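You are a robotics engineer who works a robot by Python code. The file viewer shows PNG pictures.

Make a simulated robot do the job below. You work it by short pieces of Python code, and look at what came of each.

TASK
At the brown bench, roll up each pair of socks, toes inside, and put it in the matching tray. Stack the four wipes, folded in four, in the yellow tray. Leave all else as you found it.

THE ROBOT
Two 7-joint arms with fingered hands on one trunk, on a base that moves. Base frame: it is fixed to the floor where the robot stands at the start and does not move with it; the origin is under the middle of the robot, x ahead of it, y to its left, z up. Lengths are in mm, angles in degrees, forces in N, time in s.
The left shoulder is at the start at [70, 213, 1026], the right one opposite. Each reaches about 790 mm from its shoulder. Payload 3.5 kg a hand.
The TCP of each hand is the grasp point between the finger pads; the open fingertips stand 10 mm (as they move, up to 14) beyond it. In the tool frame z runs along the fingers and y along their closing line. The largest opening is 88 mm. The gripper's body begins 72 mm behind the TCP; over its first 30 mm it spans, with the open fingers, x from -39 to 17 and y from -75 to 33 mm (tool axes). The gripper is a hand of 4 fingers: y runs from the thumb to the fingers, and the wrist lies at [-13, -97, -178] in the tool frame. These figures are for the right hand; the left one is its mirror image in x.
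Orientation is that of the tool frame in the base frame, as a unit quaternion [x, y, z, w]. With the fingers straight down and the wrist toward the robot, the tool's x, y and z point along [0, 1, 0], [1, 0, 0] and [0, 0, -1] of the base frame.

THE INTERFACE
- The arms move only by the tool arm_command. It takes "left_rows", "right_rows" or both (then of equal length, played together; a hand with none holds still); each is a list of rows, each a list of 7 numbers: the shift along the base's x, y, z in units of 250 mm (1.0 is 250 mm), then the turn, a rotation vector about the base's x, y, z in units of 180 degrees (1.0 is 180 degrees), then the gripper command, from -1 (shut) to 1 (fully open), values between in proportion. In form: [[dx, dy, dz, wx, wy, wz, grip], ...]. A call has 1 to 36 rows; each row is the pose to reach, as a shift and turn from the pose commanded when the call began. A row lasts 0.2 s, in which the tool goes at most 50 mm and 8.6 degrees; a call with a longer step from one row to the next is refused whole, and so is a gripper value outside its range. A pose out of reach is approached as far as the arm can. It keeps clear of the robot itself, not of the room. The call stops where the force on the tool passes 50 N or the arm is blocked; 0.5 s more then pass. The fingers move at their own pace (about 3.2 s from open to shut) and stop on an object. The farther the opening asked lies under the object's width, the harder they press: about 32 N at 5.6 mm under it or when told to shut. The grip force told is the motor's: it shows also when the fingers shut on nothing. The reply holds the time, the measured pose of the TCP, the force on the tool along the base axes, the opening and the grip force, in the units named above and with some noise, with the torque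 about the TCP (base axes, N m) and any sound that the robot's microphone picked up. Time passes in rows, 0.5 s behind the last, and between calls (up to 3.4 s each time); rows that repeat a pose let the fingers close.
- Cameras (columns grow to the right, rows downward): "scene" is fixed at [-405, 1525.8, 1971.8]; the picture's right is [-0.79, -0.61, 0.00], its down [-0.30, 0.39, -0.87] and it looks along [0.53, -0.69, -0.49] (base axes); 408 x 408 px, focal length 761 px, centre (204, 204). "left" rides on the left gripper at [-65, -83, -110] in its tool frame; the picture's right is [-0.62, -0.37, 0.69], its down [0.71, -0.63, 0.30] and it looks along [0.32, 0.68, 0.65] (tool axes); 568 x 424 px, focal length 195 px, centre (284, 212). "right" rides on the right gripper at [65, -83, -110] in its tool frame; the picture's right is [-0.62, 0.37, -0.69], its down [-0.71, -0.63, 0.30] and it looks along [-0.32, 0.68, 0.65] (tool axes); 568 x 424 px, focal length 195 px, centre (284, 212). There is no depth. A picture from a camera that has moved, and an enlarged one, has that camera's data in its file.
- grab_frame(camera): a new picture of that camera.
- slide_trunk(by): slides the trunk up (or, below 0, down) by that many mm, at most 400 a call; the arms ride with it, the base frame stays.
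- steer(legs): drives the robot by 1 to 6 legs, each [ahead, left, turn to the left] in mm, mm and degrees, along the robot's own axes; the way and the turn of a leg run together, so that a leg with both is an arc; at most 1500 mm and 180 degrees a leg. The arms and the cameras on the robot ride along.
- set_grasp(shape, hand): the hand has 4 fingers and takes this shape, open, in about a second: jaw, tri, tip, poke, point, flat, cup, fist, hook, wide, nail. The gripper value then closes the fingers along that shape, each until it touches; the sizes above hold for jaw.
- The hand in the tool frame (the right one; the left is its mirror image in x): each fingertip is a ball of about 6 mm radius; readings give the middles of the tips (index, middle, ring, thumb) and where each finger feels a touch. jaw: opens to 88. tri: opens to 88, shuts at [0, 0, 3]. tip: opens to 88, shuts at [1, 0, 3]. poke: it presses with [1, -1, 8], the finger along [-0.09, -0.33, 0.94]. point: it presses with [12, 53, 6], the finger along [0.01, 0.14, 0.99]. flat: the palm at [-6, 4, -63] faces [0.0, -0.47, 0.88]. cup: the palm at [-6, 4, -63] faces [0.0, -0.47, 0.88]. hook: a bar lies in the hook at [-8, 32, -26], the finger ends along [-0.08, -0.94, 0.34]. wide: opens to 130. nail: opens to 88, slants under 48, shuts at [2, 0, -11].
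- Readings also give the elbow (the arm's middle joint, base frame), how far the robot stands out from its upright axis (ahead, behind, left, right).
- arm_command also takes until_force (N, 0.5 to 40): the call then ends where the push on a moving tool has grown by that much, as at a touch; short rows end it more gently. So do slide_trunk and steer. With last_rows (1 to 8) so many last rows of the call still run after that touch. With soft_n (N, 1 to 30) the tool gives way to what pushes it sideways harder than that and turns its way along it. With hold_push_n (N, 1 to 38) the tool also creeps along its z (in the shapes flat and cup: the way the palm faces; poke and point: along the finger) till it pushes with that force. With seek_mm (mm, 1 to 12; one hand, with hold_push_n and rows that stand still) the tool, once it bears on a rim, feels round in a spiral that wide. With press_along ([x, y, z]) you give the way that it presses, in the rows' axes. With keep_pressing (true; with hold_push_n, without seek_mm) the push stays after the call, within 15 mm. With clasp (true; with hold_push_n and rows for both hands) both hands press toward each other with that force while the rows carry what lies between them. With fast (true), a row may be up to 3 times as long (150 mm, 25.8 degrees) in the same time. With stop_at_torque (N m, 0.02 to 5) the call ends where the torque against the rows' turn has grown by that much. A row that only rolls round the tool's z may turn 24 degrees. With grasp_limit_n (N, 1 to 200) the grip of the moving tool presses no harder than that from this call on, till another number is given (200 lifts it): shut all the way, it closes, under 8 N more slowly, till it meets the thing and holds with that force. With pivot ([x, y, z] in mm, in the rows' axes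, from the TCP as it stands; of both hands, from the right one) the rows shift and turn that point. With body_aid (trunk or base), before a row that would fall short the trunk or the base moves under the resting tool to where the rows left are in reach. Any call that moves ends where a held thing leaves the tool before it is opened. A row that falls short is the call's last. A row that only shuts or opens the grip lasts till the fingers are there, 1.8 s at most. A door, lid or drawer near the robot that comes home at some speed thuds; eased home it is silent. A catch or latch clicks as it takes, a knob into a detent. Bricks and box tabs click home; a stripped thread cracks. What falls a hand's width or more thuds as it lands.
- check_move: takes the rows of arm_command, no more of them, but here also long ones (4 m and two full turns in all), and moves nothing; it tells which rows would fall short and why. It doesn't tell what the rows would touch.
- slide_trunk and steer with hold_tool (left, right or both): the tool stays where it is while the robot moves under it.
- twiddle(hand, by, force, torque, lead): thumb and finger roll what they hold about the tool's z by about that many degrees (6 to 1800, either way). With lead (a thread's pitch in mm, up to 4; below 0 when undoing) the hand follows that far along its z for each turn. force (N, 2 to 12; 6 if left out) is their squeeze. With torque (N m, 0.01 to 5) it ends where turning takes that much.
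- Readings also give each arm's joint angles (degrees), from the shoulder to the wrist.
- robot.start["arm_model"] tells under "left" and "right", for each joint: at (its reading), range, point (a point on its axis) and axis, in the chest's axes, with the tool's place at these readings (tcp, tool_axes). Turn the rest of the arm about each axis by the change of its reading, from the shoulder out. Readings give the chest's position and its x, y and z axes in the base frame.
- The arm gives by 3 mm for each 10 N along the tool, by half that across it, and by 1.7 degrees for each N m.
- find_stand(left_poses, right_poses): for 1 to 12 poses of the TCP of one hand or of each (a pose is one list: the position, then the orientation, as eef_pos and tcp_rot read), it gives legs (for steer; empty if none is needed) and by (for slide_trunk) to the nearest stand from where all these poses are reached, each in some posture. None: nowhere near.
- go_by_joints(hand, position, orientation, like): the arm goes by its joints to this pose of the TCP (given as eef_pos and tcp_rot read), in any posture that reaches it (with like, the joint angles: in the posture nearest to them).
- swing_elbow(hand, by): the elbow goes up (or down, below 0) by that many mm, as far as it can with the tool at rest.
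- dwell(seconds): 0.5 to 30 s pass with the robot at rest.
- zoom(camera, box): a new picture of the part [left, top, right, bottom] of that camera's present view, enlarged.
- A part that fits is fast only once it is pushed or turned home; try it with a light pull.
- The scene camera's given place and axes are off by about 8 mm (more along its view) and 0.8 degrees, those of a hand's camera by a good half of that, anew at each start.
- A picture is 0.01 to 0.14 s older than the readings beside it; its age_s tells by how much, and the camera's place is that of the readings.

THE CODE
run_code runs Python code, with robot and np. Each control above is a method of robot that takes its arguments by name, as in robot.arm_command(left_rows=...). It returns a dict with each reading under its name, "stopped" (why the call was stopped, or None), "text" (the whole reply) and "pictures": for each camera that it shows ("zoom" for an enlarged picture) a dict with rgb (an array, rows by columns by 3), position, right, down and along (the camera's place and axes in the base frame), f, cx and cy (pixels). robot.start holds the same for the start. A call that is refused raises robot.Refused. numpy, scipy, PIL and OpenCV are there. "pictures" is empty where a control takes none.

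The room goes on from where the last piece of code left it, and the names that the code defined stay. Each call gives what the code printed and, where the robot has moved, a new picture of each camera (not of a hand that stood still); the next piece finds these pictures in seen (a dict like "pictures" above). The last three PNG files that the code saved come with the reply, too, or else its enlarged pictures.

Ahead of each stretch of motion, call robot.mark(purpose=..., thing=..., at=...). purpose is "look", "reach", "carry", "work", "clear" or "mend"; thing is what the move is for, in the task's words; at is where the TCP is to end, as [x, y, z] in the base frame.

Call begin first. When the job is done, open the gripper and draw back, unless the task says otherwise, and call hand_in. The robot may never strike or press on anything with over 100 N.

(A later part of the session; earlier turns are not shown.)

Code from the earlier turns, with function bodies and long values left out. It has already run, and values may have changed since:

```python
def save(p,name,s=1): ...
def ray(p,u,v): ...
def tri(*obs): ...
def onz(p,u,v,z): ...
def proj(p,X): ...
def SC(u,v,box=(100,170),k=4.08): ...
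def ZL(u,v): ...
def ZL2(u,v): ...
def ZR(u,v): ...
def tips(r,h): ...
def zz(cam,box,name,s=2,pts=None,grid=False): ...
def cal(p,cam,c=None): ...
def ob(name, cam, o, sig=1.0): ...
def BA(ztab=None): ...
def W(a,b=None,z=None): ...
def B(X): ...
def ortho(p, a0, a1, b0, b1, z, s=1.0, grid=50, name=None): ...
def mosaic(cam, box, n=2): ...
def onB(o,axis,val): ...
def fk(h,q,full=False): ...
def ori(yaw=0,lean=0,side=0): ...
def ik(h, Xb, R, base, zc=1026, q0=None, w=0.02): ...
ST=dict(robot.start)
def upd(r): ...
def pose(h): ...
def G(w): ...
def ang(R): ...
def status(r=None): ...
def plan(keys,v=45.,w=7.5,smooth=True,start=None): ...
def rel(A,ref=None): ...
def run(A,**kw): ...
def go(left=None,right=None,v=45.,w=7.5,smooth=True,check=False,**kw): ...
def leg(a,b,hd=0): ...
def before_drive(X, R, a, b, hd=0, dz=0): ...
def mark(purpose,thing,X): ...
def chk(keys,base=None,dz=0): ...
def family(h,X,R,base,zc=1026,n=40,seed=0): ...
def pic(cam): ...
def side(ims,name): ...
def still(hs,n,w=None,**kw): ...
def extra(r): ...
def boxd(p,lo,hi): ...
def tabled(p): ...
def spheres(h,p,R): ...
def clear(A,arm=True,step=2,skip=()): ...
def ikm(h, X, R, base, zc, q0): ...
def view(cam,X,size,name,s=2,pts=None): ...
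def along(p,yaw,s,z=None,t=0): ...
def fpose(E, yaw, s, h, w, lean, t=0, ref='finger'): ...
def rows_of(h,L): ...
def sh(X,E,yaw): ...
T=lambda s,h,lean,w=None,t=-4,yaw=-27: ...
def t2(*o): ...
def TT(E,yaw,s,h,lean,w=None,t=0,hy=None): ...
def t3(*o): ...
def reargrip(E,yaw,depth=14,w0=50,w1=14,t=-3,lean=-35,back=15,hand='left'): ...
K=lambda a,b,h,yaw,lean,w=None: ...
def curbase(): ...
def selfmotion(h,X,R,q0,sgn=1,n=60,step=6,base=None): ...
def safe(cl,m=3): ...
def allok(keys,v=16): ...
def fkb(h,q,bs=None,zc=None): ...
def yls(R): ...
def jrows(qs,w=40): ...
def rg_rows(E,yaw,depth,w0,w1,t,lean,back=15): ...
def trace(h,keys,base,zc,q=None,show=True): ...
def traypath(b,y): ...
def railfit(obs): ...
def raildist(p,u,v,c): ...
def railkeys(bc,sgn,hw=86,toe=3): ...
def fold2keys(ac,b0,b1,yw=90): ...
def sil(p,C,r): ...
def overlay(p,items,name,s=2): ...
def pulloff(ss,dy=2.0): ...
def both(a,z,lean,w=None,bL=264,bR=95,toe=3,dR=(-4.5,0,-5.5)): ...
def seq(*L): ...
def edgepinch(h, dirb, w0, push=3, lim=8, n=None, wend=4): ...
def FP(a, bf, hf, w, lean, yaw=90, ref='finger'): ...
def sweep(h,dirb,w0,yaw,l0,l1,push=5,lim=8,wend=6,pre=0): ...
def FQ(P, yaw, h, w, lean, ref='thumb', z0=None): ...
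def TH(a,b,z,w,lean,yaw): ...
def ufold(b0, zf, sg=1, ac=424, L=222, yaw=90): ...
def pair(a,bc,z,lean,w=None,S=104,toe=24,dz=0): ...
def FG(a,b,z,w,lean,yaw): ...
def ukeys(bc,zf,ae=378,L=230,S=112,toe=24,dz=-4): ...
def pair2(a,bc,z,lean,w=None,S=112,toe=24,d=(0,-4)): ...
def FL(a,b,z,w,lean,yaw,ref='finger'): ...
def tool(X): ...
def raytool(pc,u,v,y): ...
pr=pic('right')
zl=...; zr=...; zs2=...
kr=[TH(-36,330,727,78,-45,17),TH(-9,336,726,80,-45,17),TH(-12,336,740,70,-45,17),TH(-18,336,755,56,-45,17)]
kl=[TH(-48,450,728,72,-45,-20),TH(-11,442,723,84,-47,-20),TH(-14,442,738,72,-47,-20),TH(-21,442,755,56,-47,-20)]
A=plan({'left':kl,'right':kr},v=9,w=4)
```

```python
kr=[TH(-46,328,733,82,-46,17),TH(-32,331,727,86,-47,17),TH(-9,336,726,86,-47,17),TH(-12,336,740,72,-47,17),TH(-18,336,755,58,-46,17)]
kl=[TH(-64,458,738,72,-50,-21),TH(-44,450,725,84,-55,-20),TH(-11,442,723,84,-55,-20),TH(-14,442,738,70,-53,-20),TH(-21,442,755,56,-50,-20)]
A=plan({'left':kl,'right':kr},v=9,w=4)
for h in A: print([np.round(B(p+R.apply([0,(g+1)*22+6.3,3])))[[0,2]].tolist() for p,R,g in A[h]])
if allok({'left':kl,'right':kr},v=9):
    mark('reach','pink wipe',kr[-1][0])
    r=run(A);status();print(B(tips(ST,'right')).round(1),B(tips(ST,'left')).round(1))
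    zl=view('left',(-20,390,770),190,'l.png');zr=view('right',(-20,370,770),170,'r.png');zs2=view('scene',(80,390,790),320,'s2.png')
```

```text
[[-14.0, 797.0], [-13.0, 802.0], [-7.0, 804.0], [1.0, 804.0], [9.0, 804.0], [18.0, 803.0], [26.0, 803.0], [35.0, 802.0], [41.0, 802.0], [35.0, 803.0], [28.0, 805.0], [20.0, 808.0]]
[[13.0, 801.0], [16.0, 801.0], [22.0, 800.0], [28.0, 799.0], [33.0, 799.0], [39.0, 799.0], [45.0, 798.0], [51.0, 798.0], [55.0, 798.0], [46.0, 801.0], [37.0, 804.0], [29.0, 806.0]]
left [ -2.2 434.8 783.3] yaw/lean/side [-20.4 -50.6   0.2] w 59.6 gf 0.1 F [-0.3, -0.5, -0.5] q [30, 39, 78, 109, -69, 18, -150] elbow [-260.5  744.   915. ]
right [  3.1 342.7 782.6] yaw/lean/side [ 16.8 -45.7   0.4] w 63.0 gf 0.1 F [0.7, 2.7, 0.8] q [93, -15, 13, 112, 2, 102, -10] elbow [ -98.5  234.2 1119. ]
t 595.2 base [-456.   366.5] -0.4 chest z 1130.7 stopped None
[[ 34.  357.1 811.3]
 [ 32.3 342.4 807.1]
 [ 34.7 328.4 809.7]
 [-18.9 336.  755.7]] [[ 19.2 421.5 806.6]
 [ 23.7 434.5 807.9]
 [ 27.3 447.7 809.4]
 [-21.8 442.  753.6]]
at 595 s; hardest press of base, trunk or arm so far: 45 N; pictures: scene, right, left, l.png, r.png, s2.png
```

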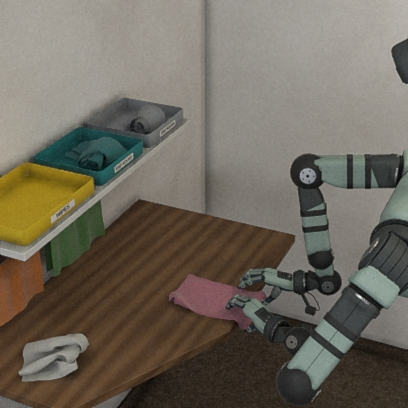

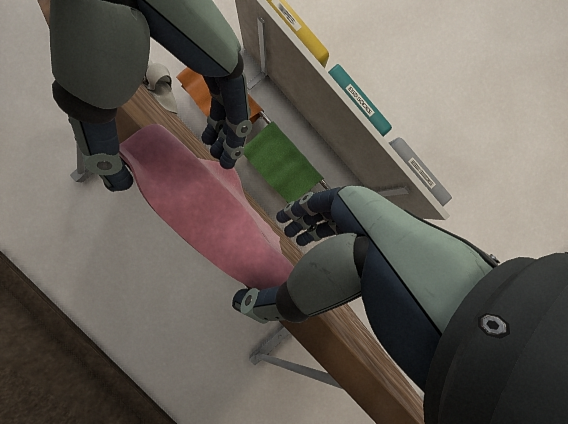

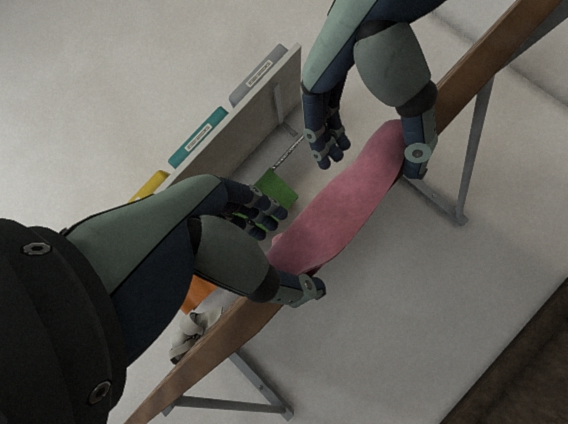

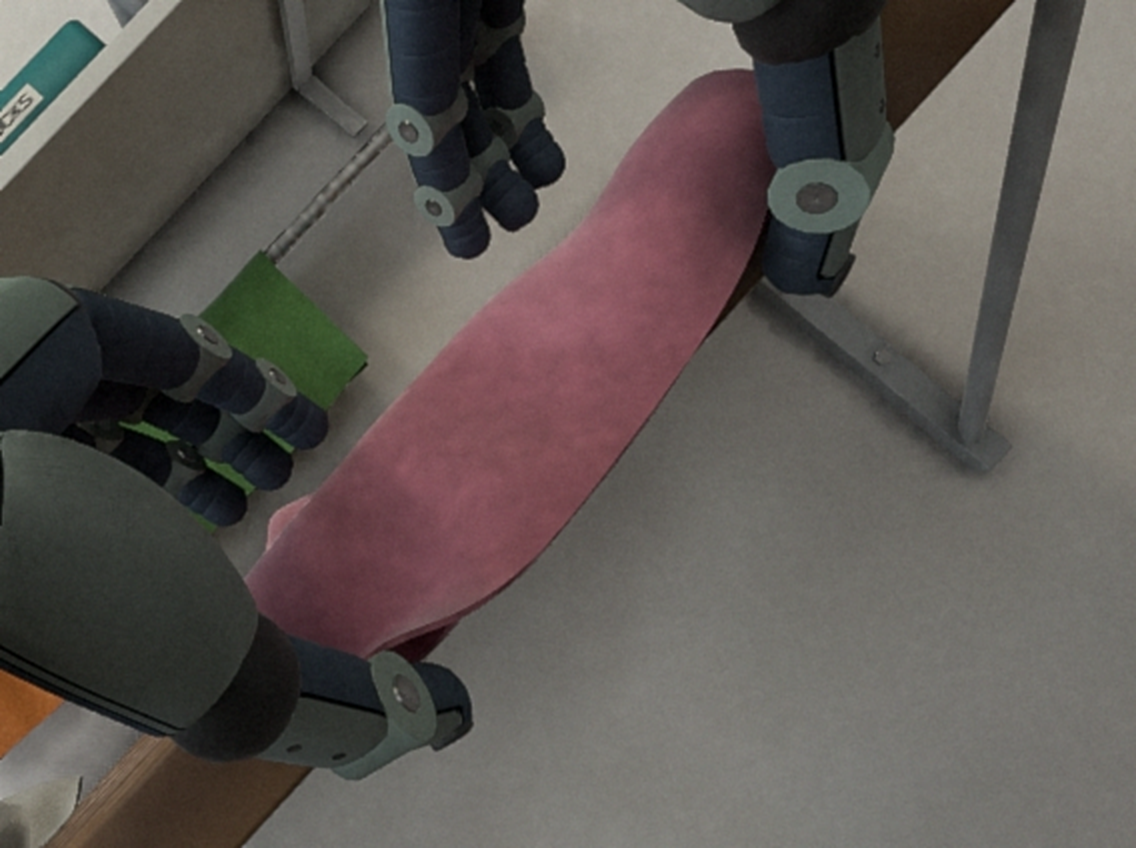

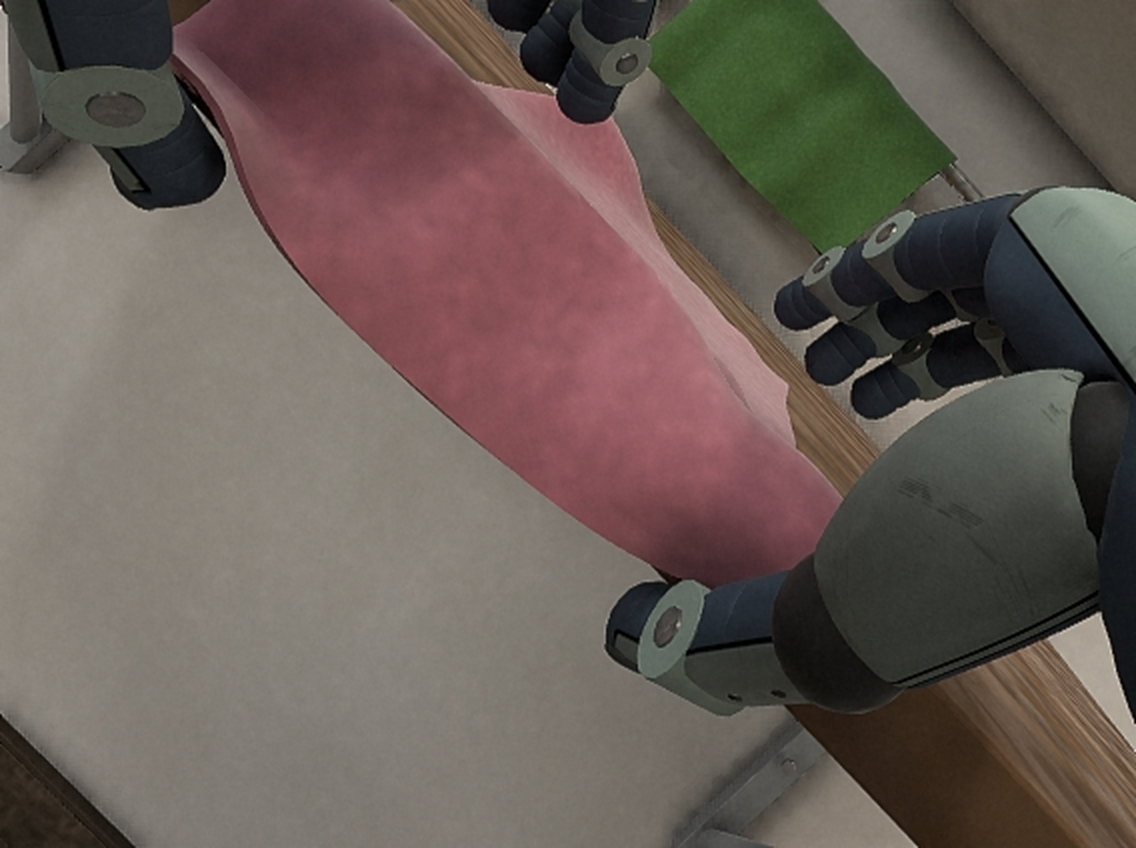

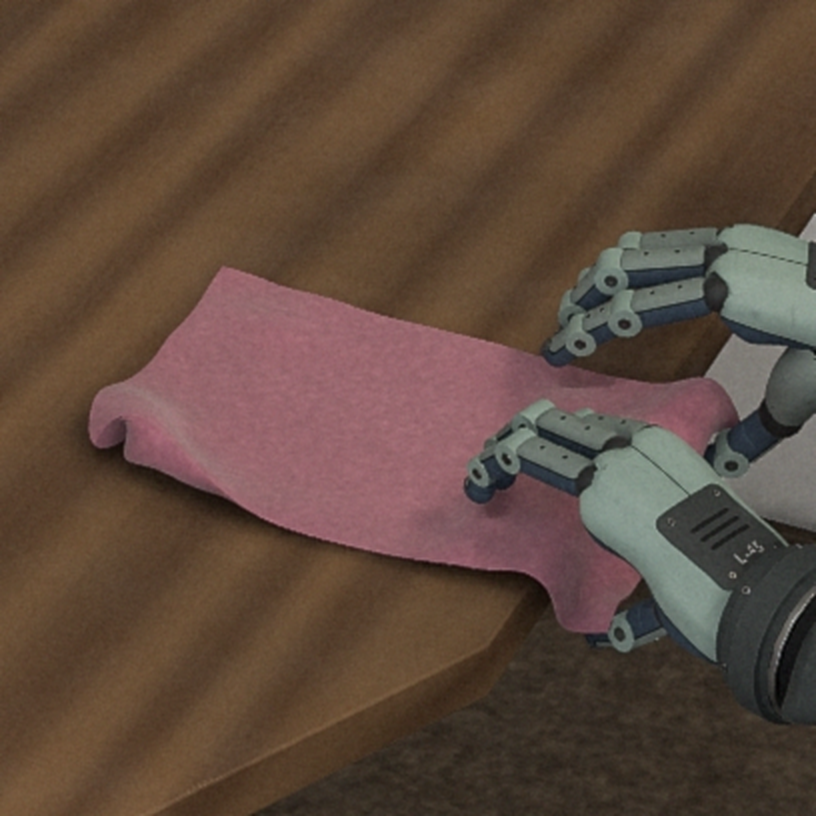

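```python
kr=[TH(-22,336,764,50,-45,17),TH(-26,336,774,42,-44,17)]
kl=[TH(-26,442,765,48,-49,-20),TH(-31,442,777,40,-47,-20)]
mark('reach','pink wipe',kr[-1][0])
r=go(left=kl,right=kr,v=5,w=4);status();print(B(tips(ST,'right')).round(1),B(tips(ST,'left')).round(1))
zl=view('left',(-25,380,780),170,'l.png');zr=view('right',(-25,370,780),170,'r.png');zs2=view('scene',(-10,390,790),200,'s2.png')
```

```text
left [-15.9 437.5 798.2] yaw/lean/side [-20.  -47.    0.2] w 40.5 gf 0.1 F [-0.4, -0.3, -0.5] q [31, 41, 78, 117, -70, 23, -156] elbow [-261.4  753.3  921.9]
right [ -8.7 340.9 795.4] yaw/lean/side [ 17.2 -44.3  -0.6] w 41.9 gf 0.1 F [0.7, 2.8, 0.8] q [96, -13, 16, 117, 2, 103, -13] elbow [ -96.1  226.4 1131. ]
t 596.9 base [-456.   366.5] -0.4 chest z 1130.7 stopped None
[[ 10.8 351.6 812.6]
 [ 15.4 338.8 812.9]
 [ 15.1 324.3 813. ]
 [-24.6 336.1 775.4]] [[  1.6 426.6 815.7]
 [  7.2 438.8 816. ]
 [  8.  452.1 816.5]
 [-31.1 442.7 778.3]]
at 597 s; hardest press of base, trunk or arm so far: 45 N; pictures: scene, right, left, l.png, r.png, s2.png
```

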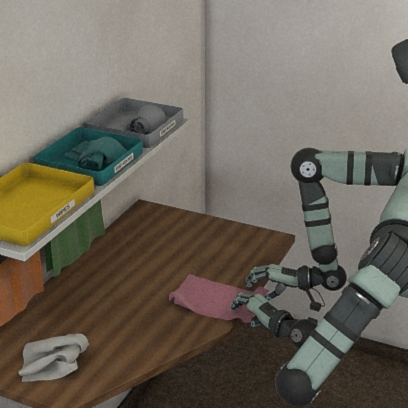

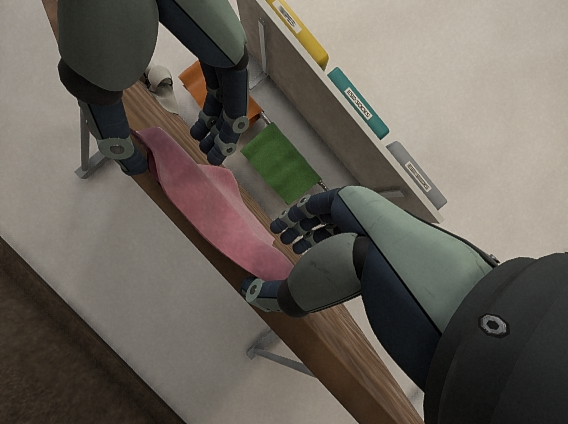

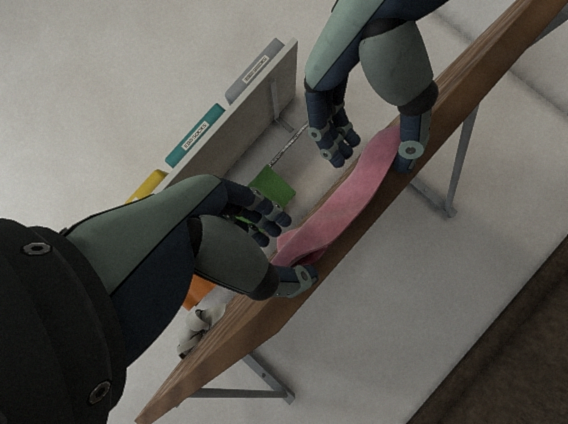

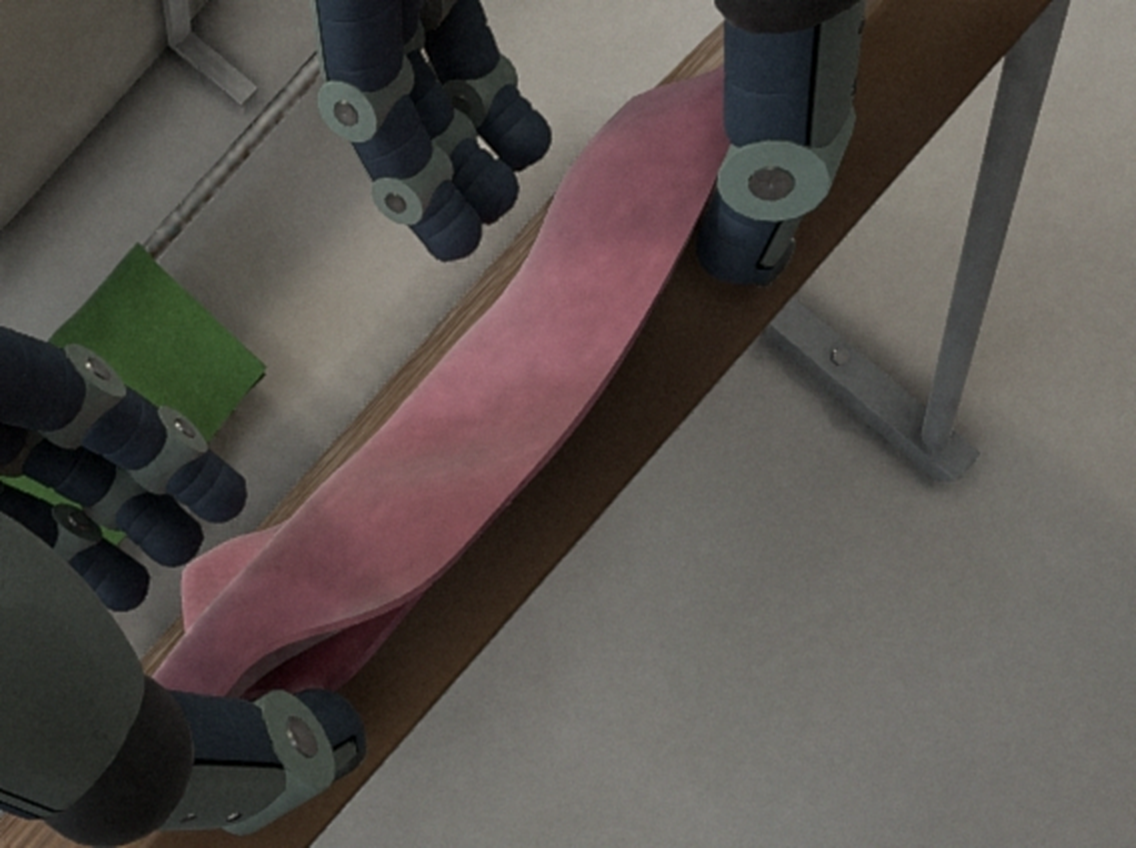

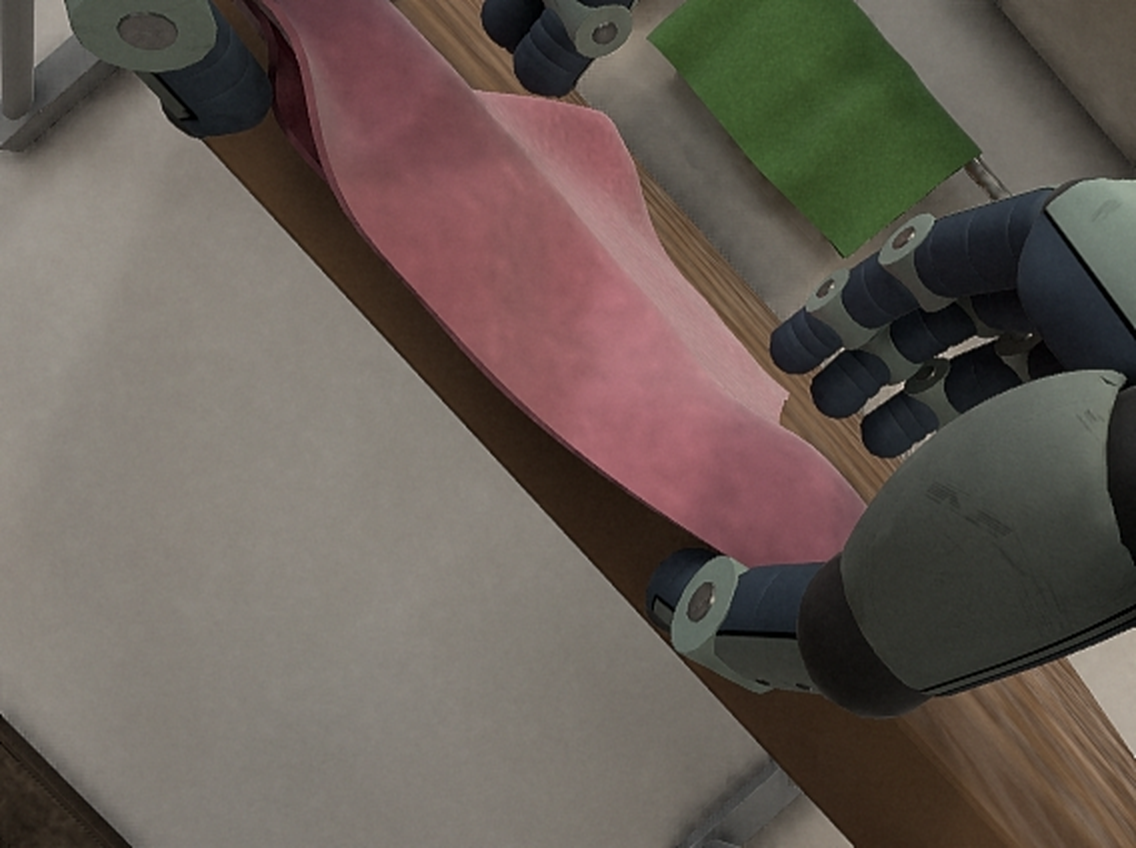

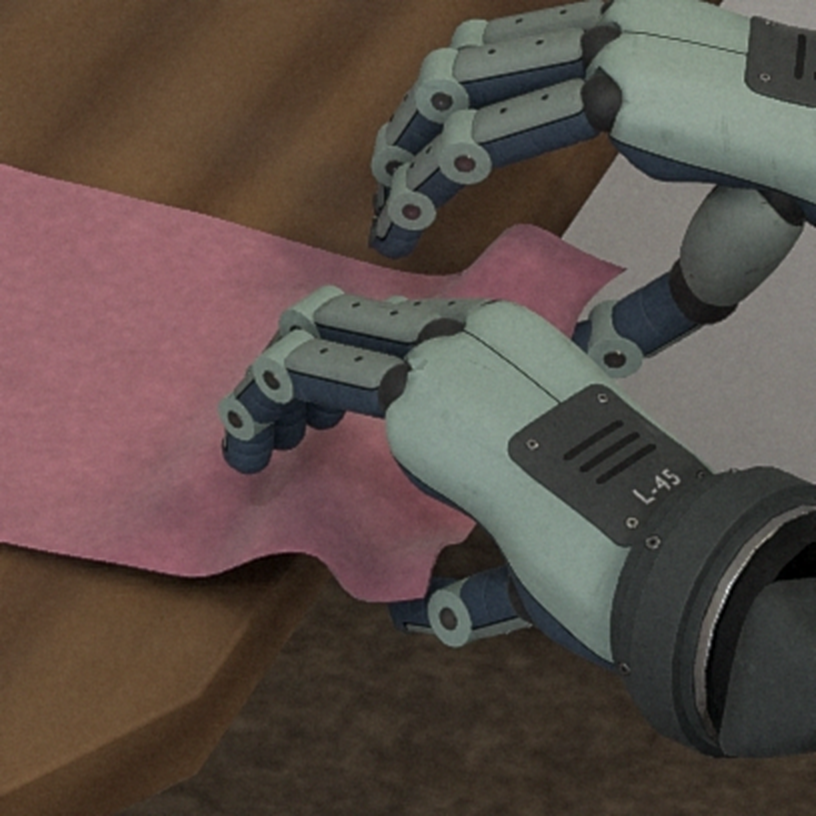

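```python
kr=[TH(-24,336,783,34,-45,17),TH(-21,336,791,28,-46,17)]
kl=[TH(-30,442,785,32,-47,-20),TH(-27,442,793,26,-47,-20)]
mark('reach','pink wipe',kr[-1][0])
r=go(left=kl,right=kr,v=5,w=4);status();print(B(tips(ST,'right')).round(1),B(tips(ST,'left')).round(1))
zl=view('left',(-25,370,790),150,'l.png');zr=view('right',(-25,355,795),110,'r.png');zs2=view('scene',(-10,390,790),200,'s2.png')
```

```text
left [-16.4 437.4 808.8] yaw/lean/side [-19.5 -46.6  -0.5] w 26.8 gf 0.1 F [-0.4, -0.8, 0.0] q [32, 42, 78, 120, -70, 25, -157] elbow [-260.6  756.3  925.9]
right [ -9.9 339.8 807.3] yaw/lean/side [ 16.9 -45.9   0.3] w 29.2 gf 0.2 F [0.8, 2.5, 0.6] q [97, -14, 15, 119, 2, 105, -12] elbow [ -97.7  228.6 1139. ]
t 598.2 base [-456.   366.5] -0.4 chest z 1130.7 stopped None
[[  3.5 348.7 819.4]
 [  8.4 335.7 820.9]
 [  9.  321.9 819.4]
 [-20.5 336.9 793.1]] [[ -4.3 427.6 819.6]
 [  2.6 440.1 822. ]
 [  3.1 454.6 821.2]
 [-26.5 440.9 792.4]]
at 599 s; hardest press of base, trunk or arm so far: 45 N; pictures: scene, right, left, l.png, r.png, s2.png
```

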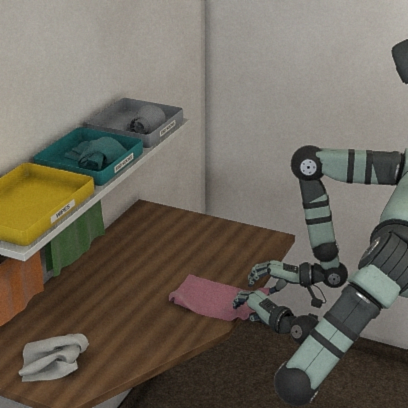

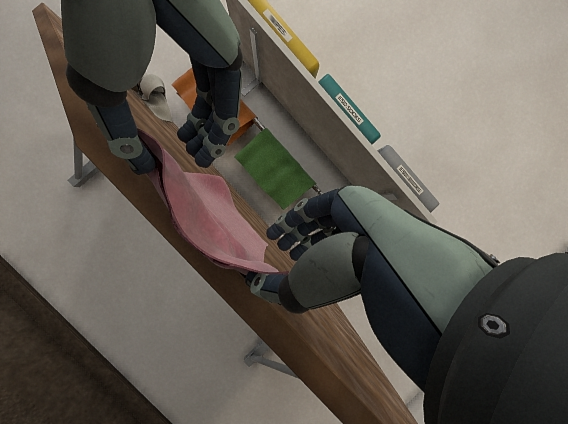

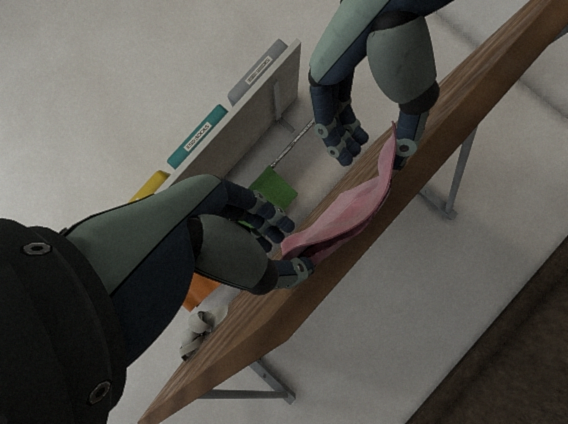

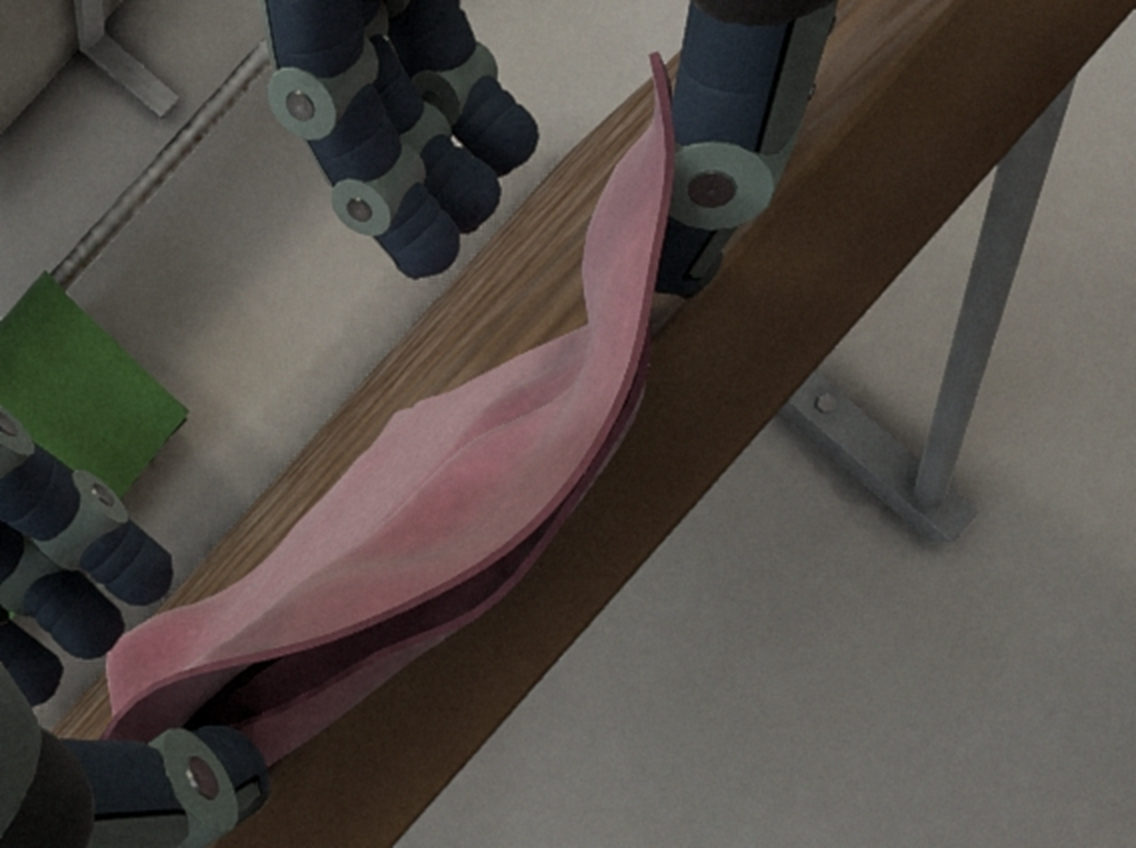

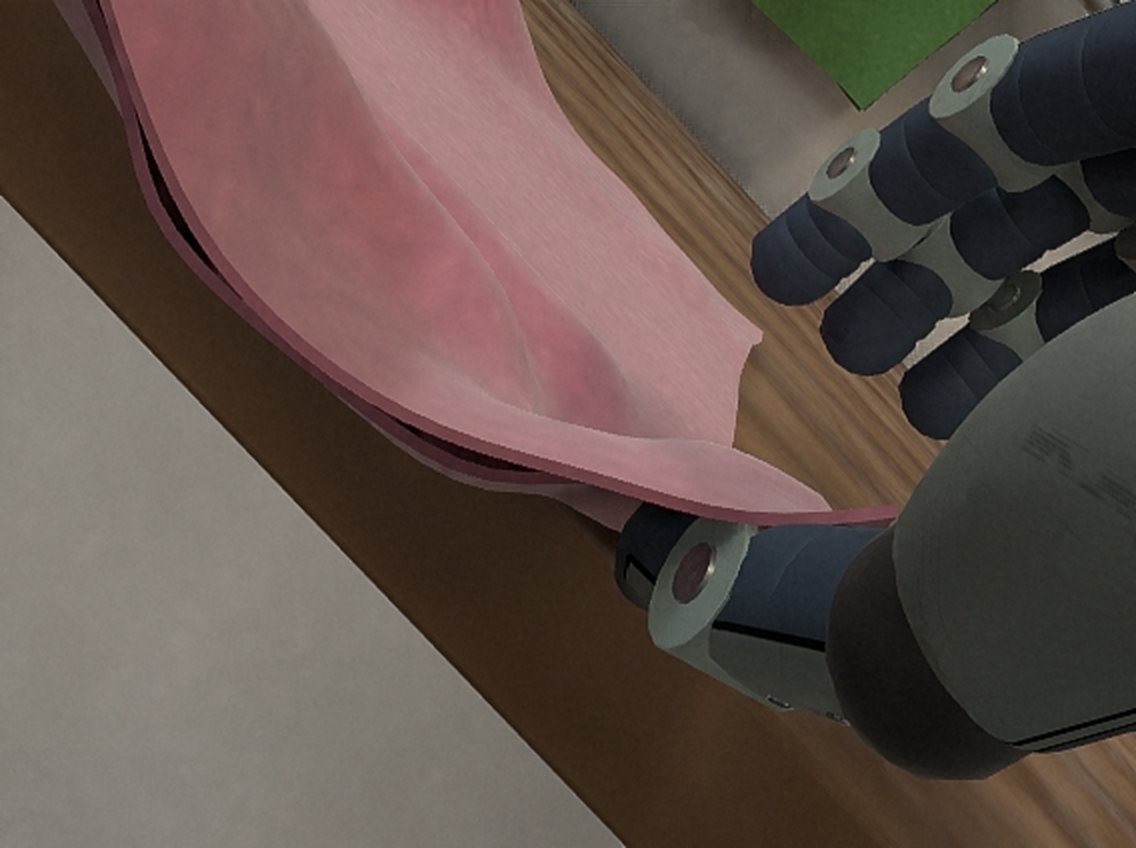

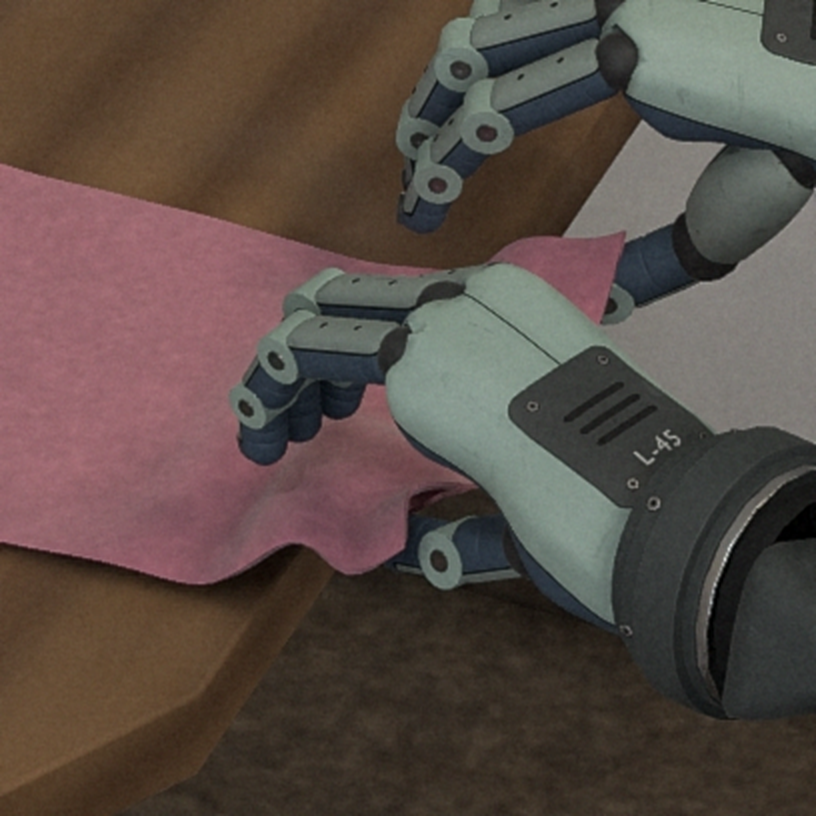

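```python
kr=[TH(-18,336,793,16,-43,17),TH(-16,336,795,2,-38,17)]
kl=[TH(-23,443,795,14,-44,-20),TH(-20,443,798,2,-40,-20)]
mark('reach','pink wipe',kr[-1][0])
r=go(left=kl,right=kr,v=4,w=3,grasp_limit_n=9);r=still(['left','right'],2,0);status();print(ST['right_fingertips'],ST['left_fingertips'])
zl=view('left',(-20,380,800),170,'l.png');zr=view('right',(-20,370,800),170,'r.png');zl2=view('left',B(pose('right')[0]),60,'l2.png')
```

```text
left [-17.  442.3 805.6] yaw/lean/side [-20.2 -40.2   0. ] w 4.9 gf 8.5 F [-0.2, -0.7, 0.0] q [35, 44, 78, 123, -66, 33, -156] elbow [-254.3  766.1  938. ]
right [-12.1 337.6 802.2] yaw/lean/side [ 17.1 -38.   -0.2] w 0.0 gf 9.6 F [0.6, 2.3, 0.9] q [100, -9, 19, 122, 1, 96, -16] elbow [ -93.8  209.3 1157.1]
t 601.1 base [-456.   366.5] -0.4 chest z 1130.7 stopped None
[[7.5, 1.9, 4.0], [-7.4, -2.4, 3.1], [-22.8, -1.2, 0.8], [-1.0, -6.3, 3.2]] [[-4.9, 6.5, 2.8], [9.0, 7.4, 2.4], [23.7, 2.2, 0.2], [-1.2, -7.3, 1.1]]
at 601 s; hardest press of base, trunk or arm so far: 45 N; pictures: scene, right, left, l.png, r.png, l2.png
```

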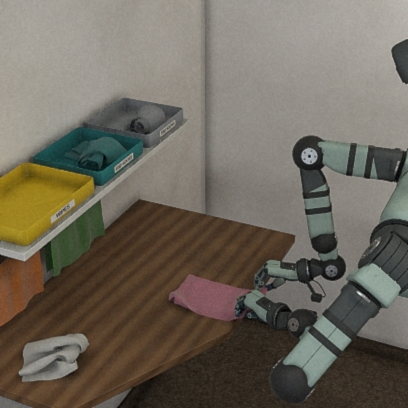

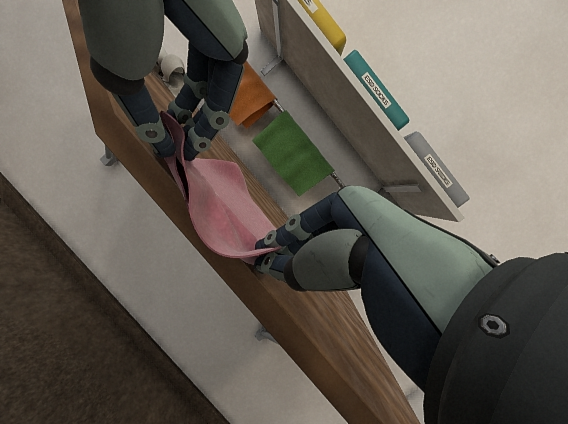

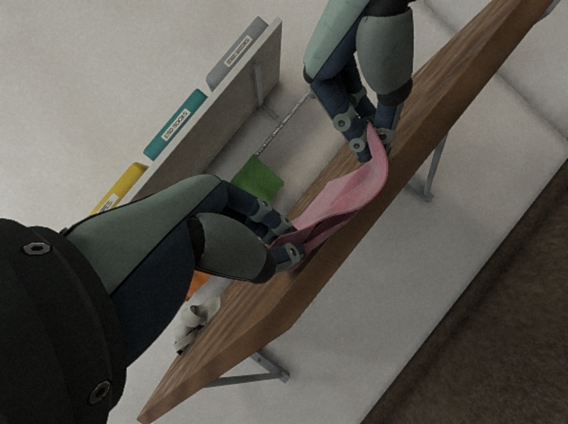

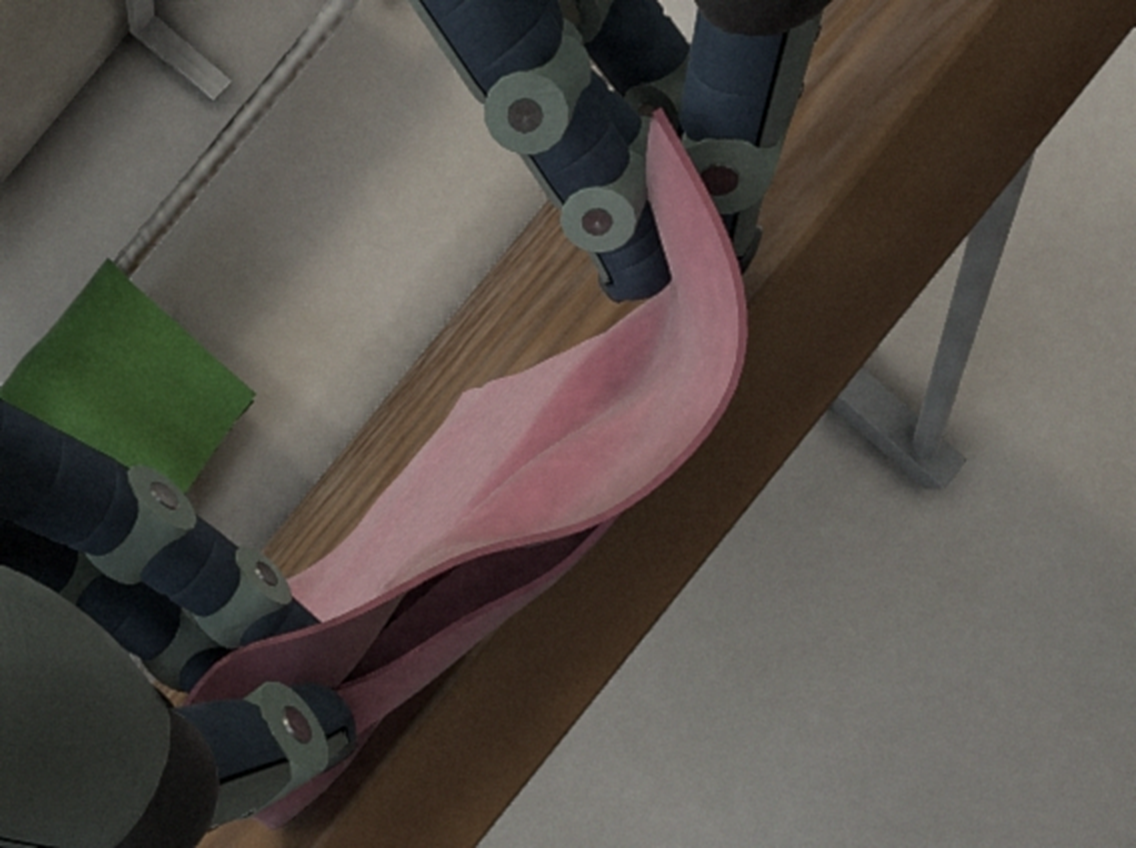

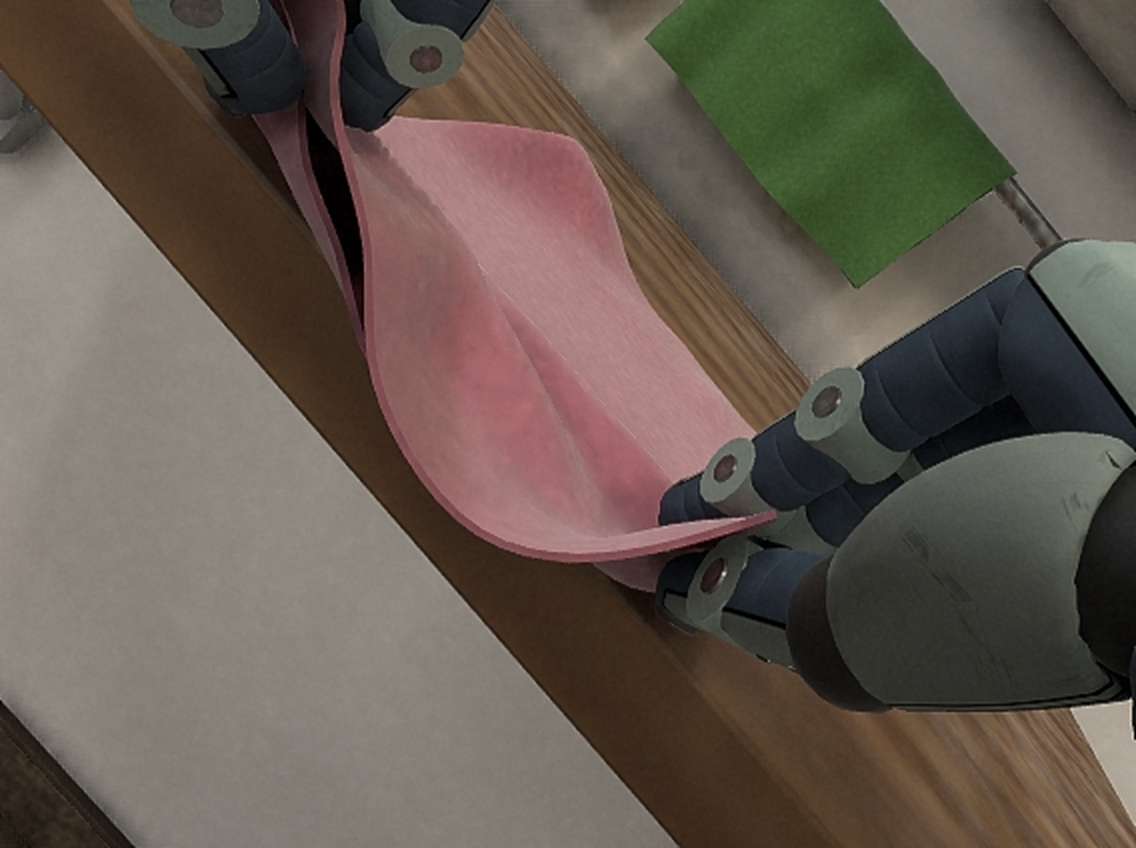

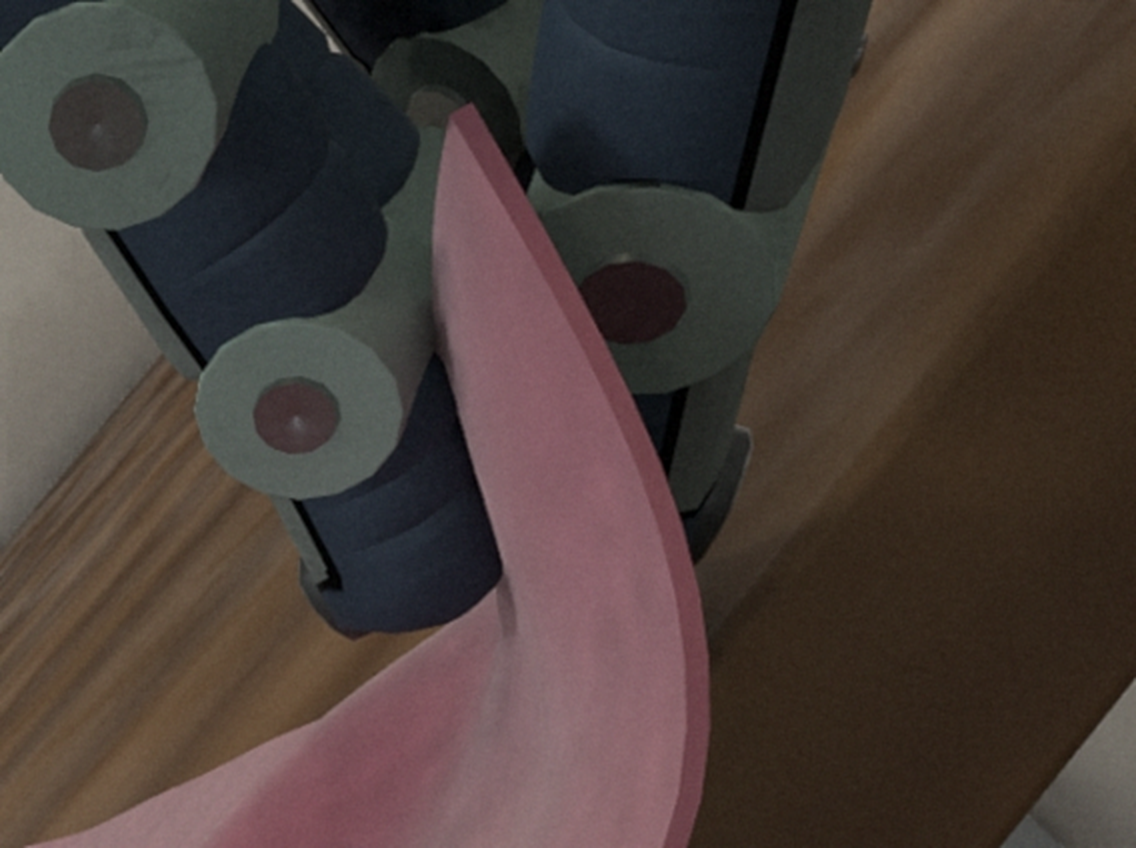

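```python
kr=[TH(-17,335,792,14,-40,17),TH(-18,335,780,30,-44,17),TH(-18,338,764,46,-45,17),TH(-16,347,759,50,-45,17)]
mark('mend','pink wipe',kr[-1][0])
r=go(right=kr,v=6,w=3);status();print(B(tips(ST,'right')).round(1))
zl=view('left',(-20,360,785),130,'l.png');zr=view('right',(-20,355,785),130,'r.png');zs2=view('scene',(-10,380,790),160,'s2.png')
```

```text
left [-16.8 442.4 805.6] yaw/lean/side [-20.3 -40.2   0.2] w 4.9 gf 9.1 F [-0.3, -0.7, 0.0] q [35, 44, 78, 123, -66, 33, -156] elbow [-253.3  766.   938. ]
right [  3.7 351.9 782.9] yaw/lean/side [ 16.7 -44.9   0.2] w 32.6 gf 0.2 F [0.9, 2.5, 1.0] q [93, -14, 16, 112, 2, 101, -13] elbow [ -98.1  230.8 1120.1]
t 602.8 base [-456.   366.5] -0.4 chest z 1130.7 stopped None
[[ 19.3 362.  795.2]
 [ 22.8 348.1 795.4]
 [ 24.8 334.7 798.1]
 [-12.5 348.3 762.8]]
at 603 s; hardest press of base, trunk or arm so far: 45 N; pictures: scene, right, l.png, r.png, s2.png
```

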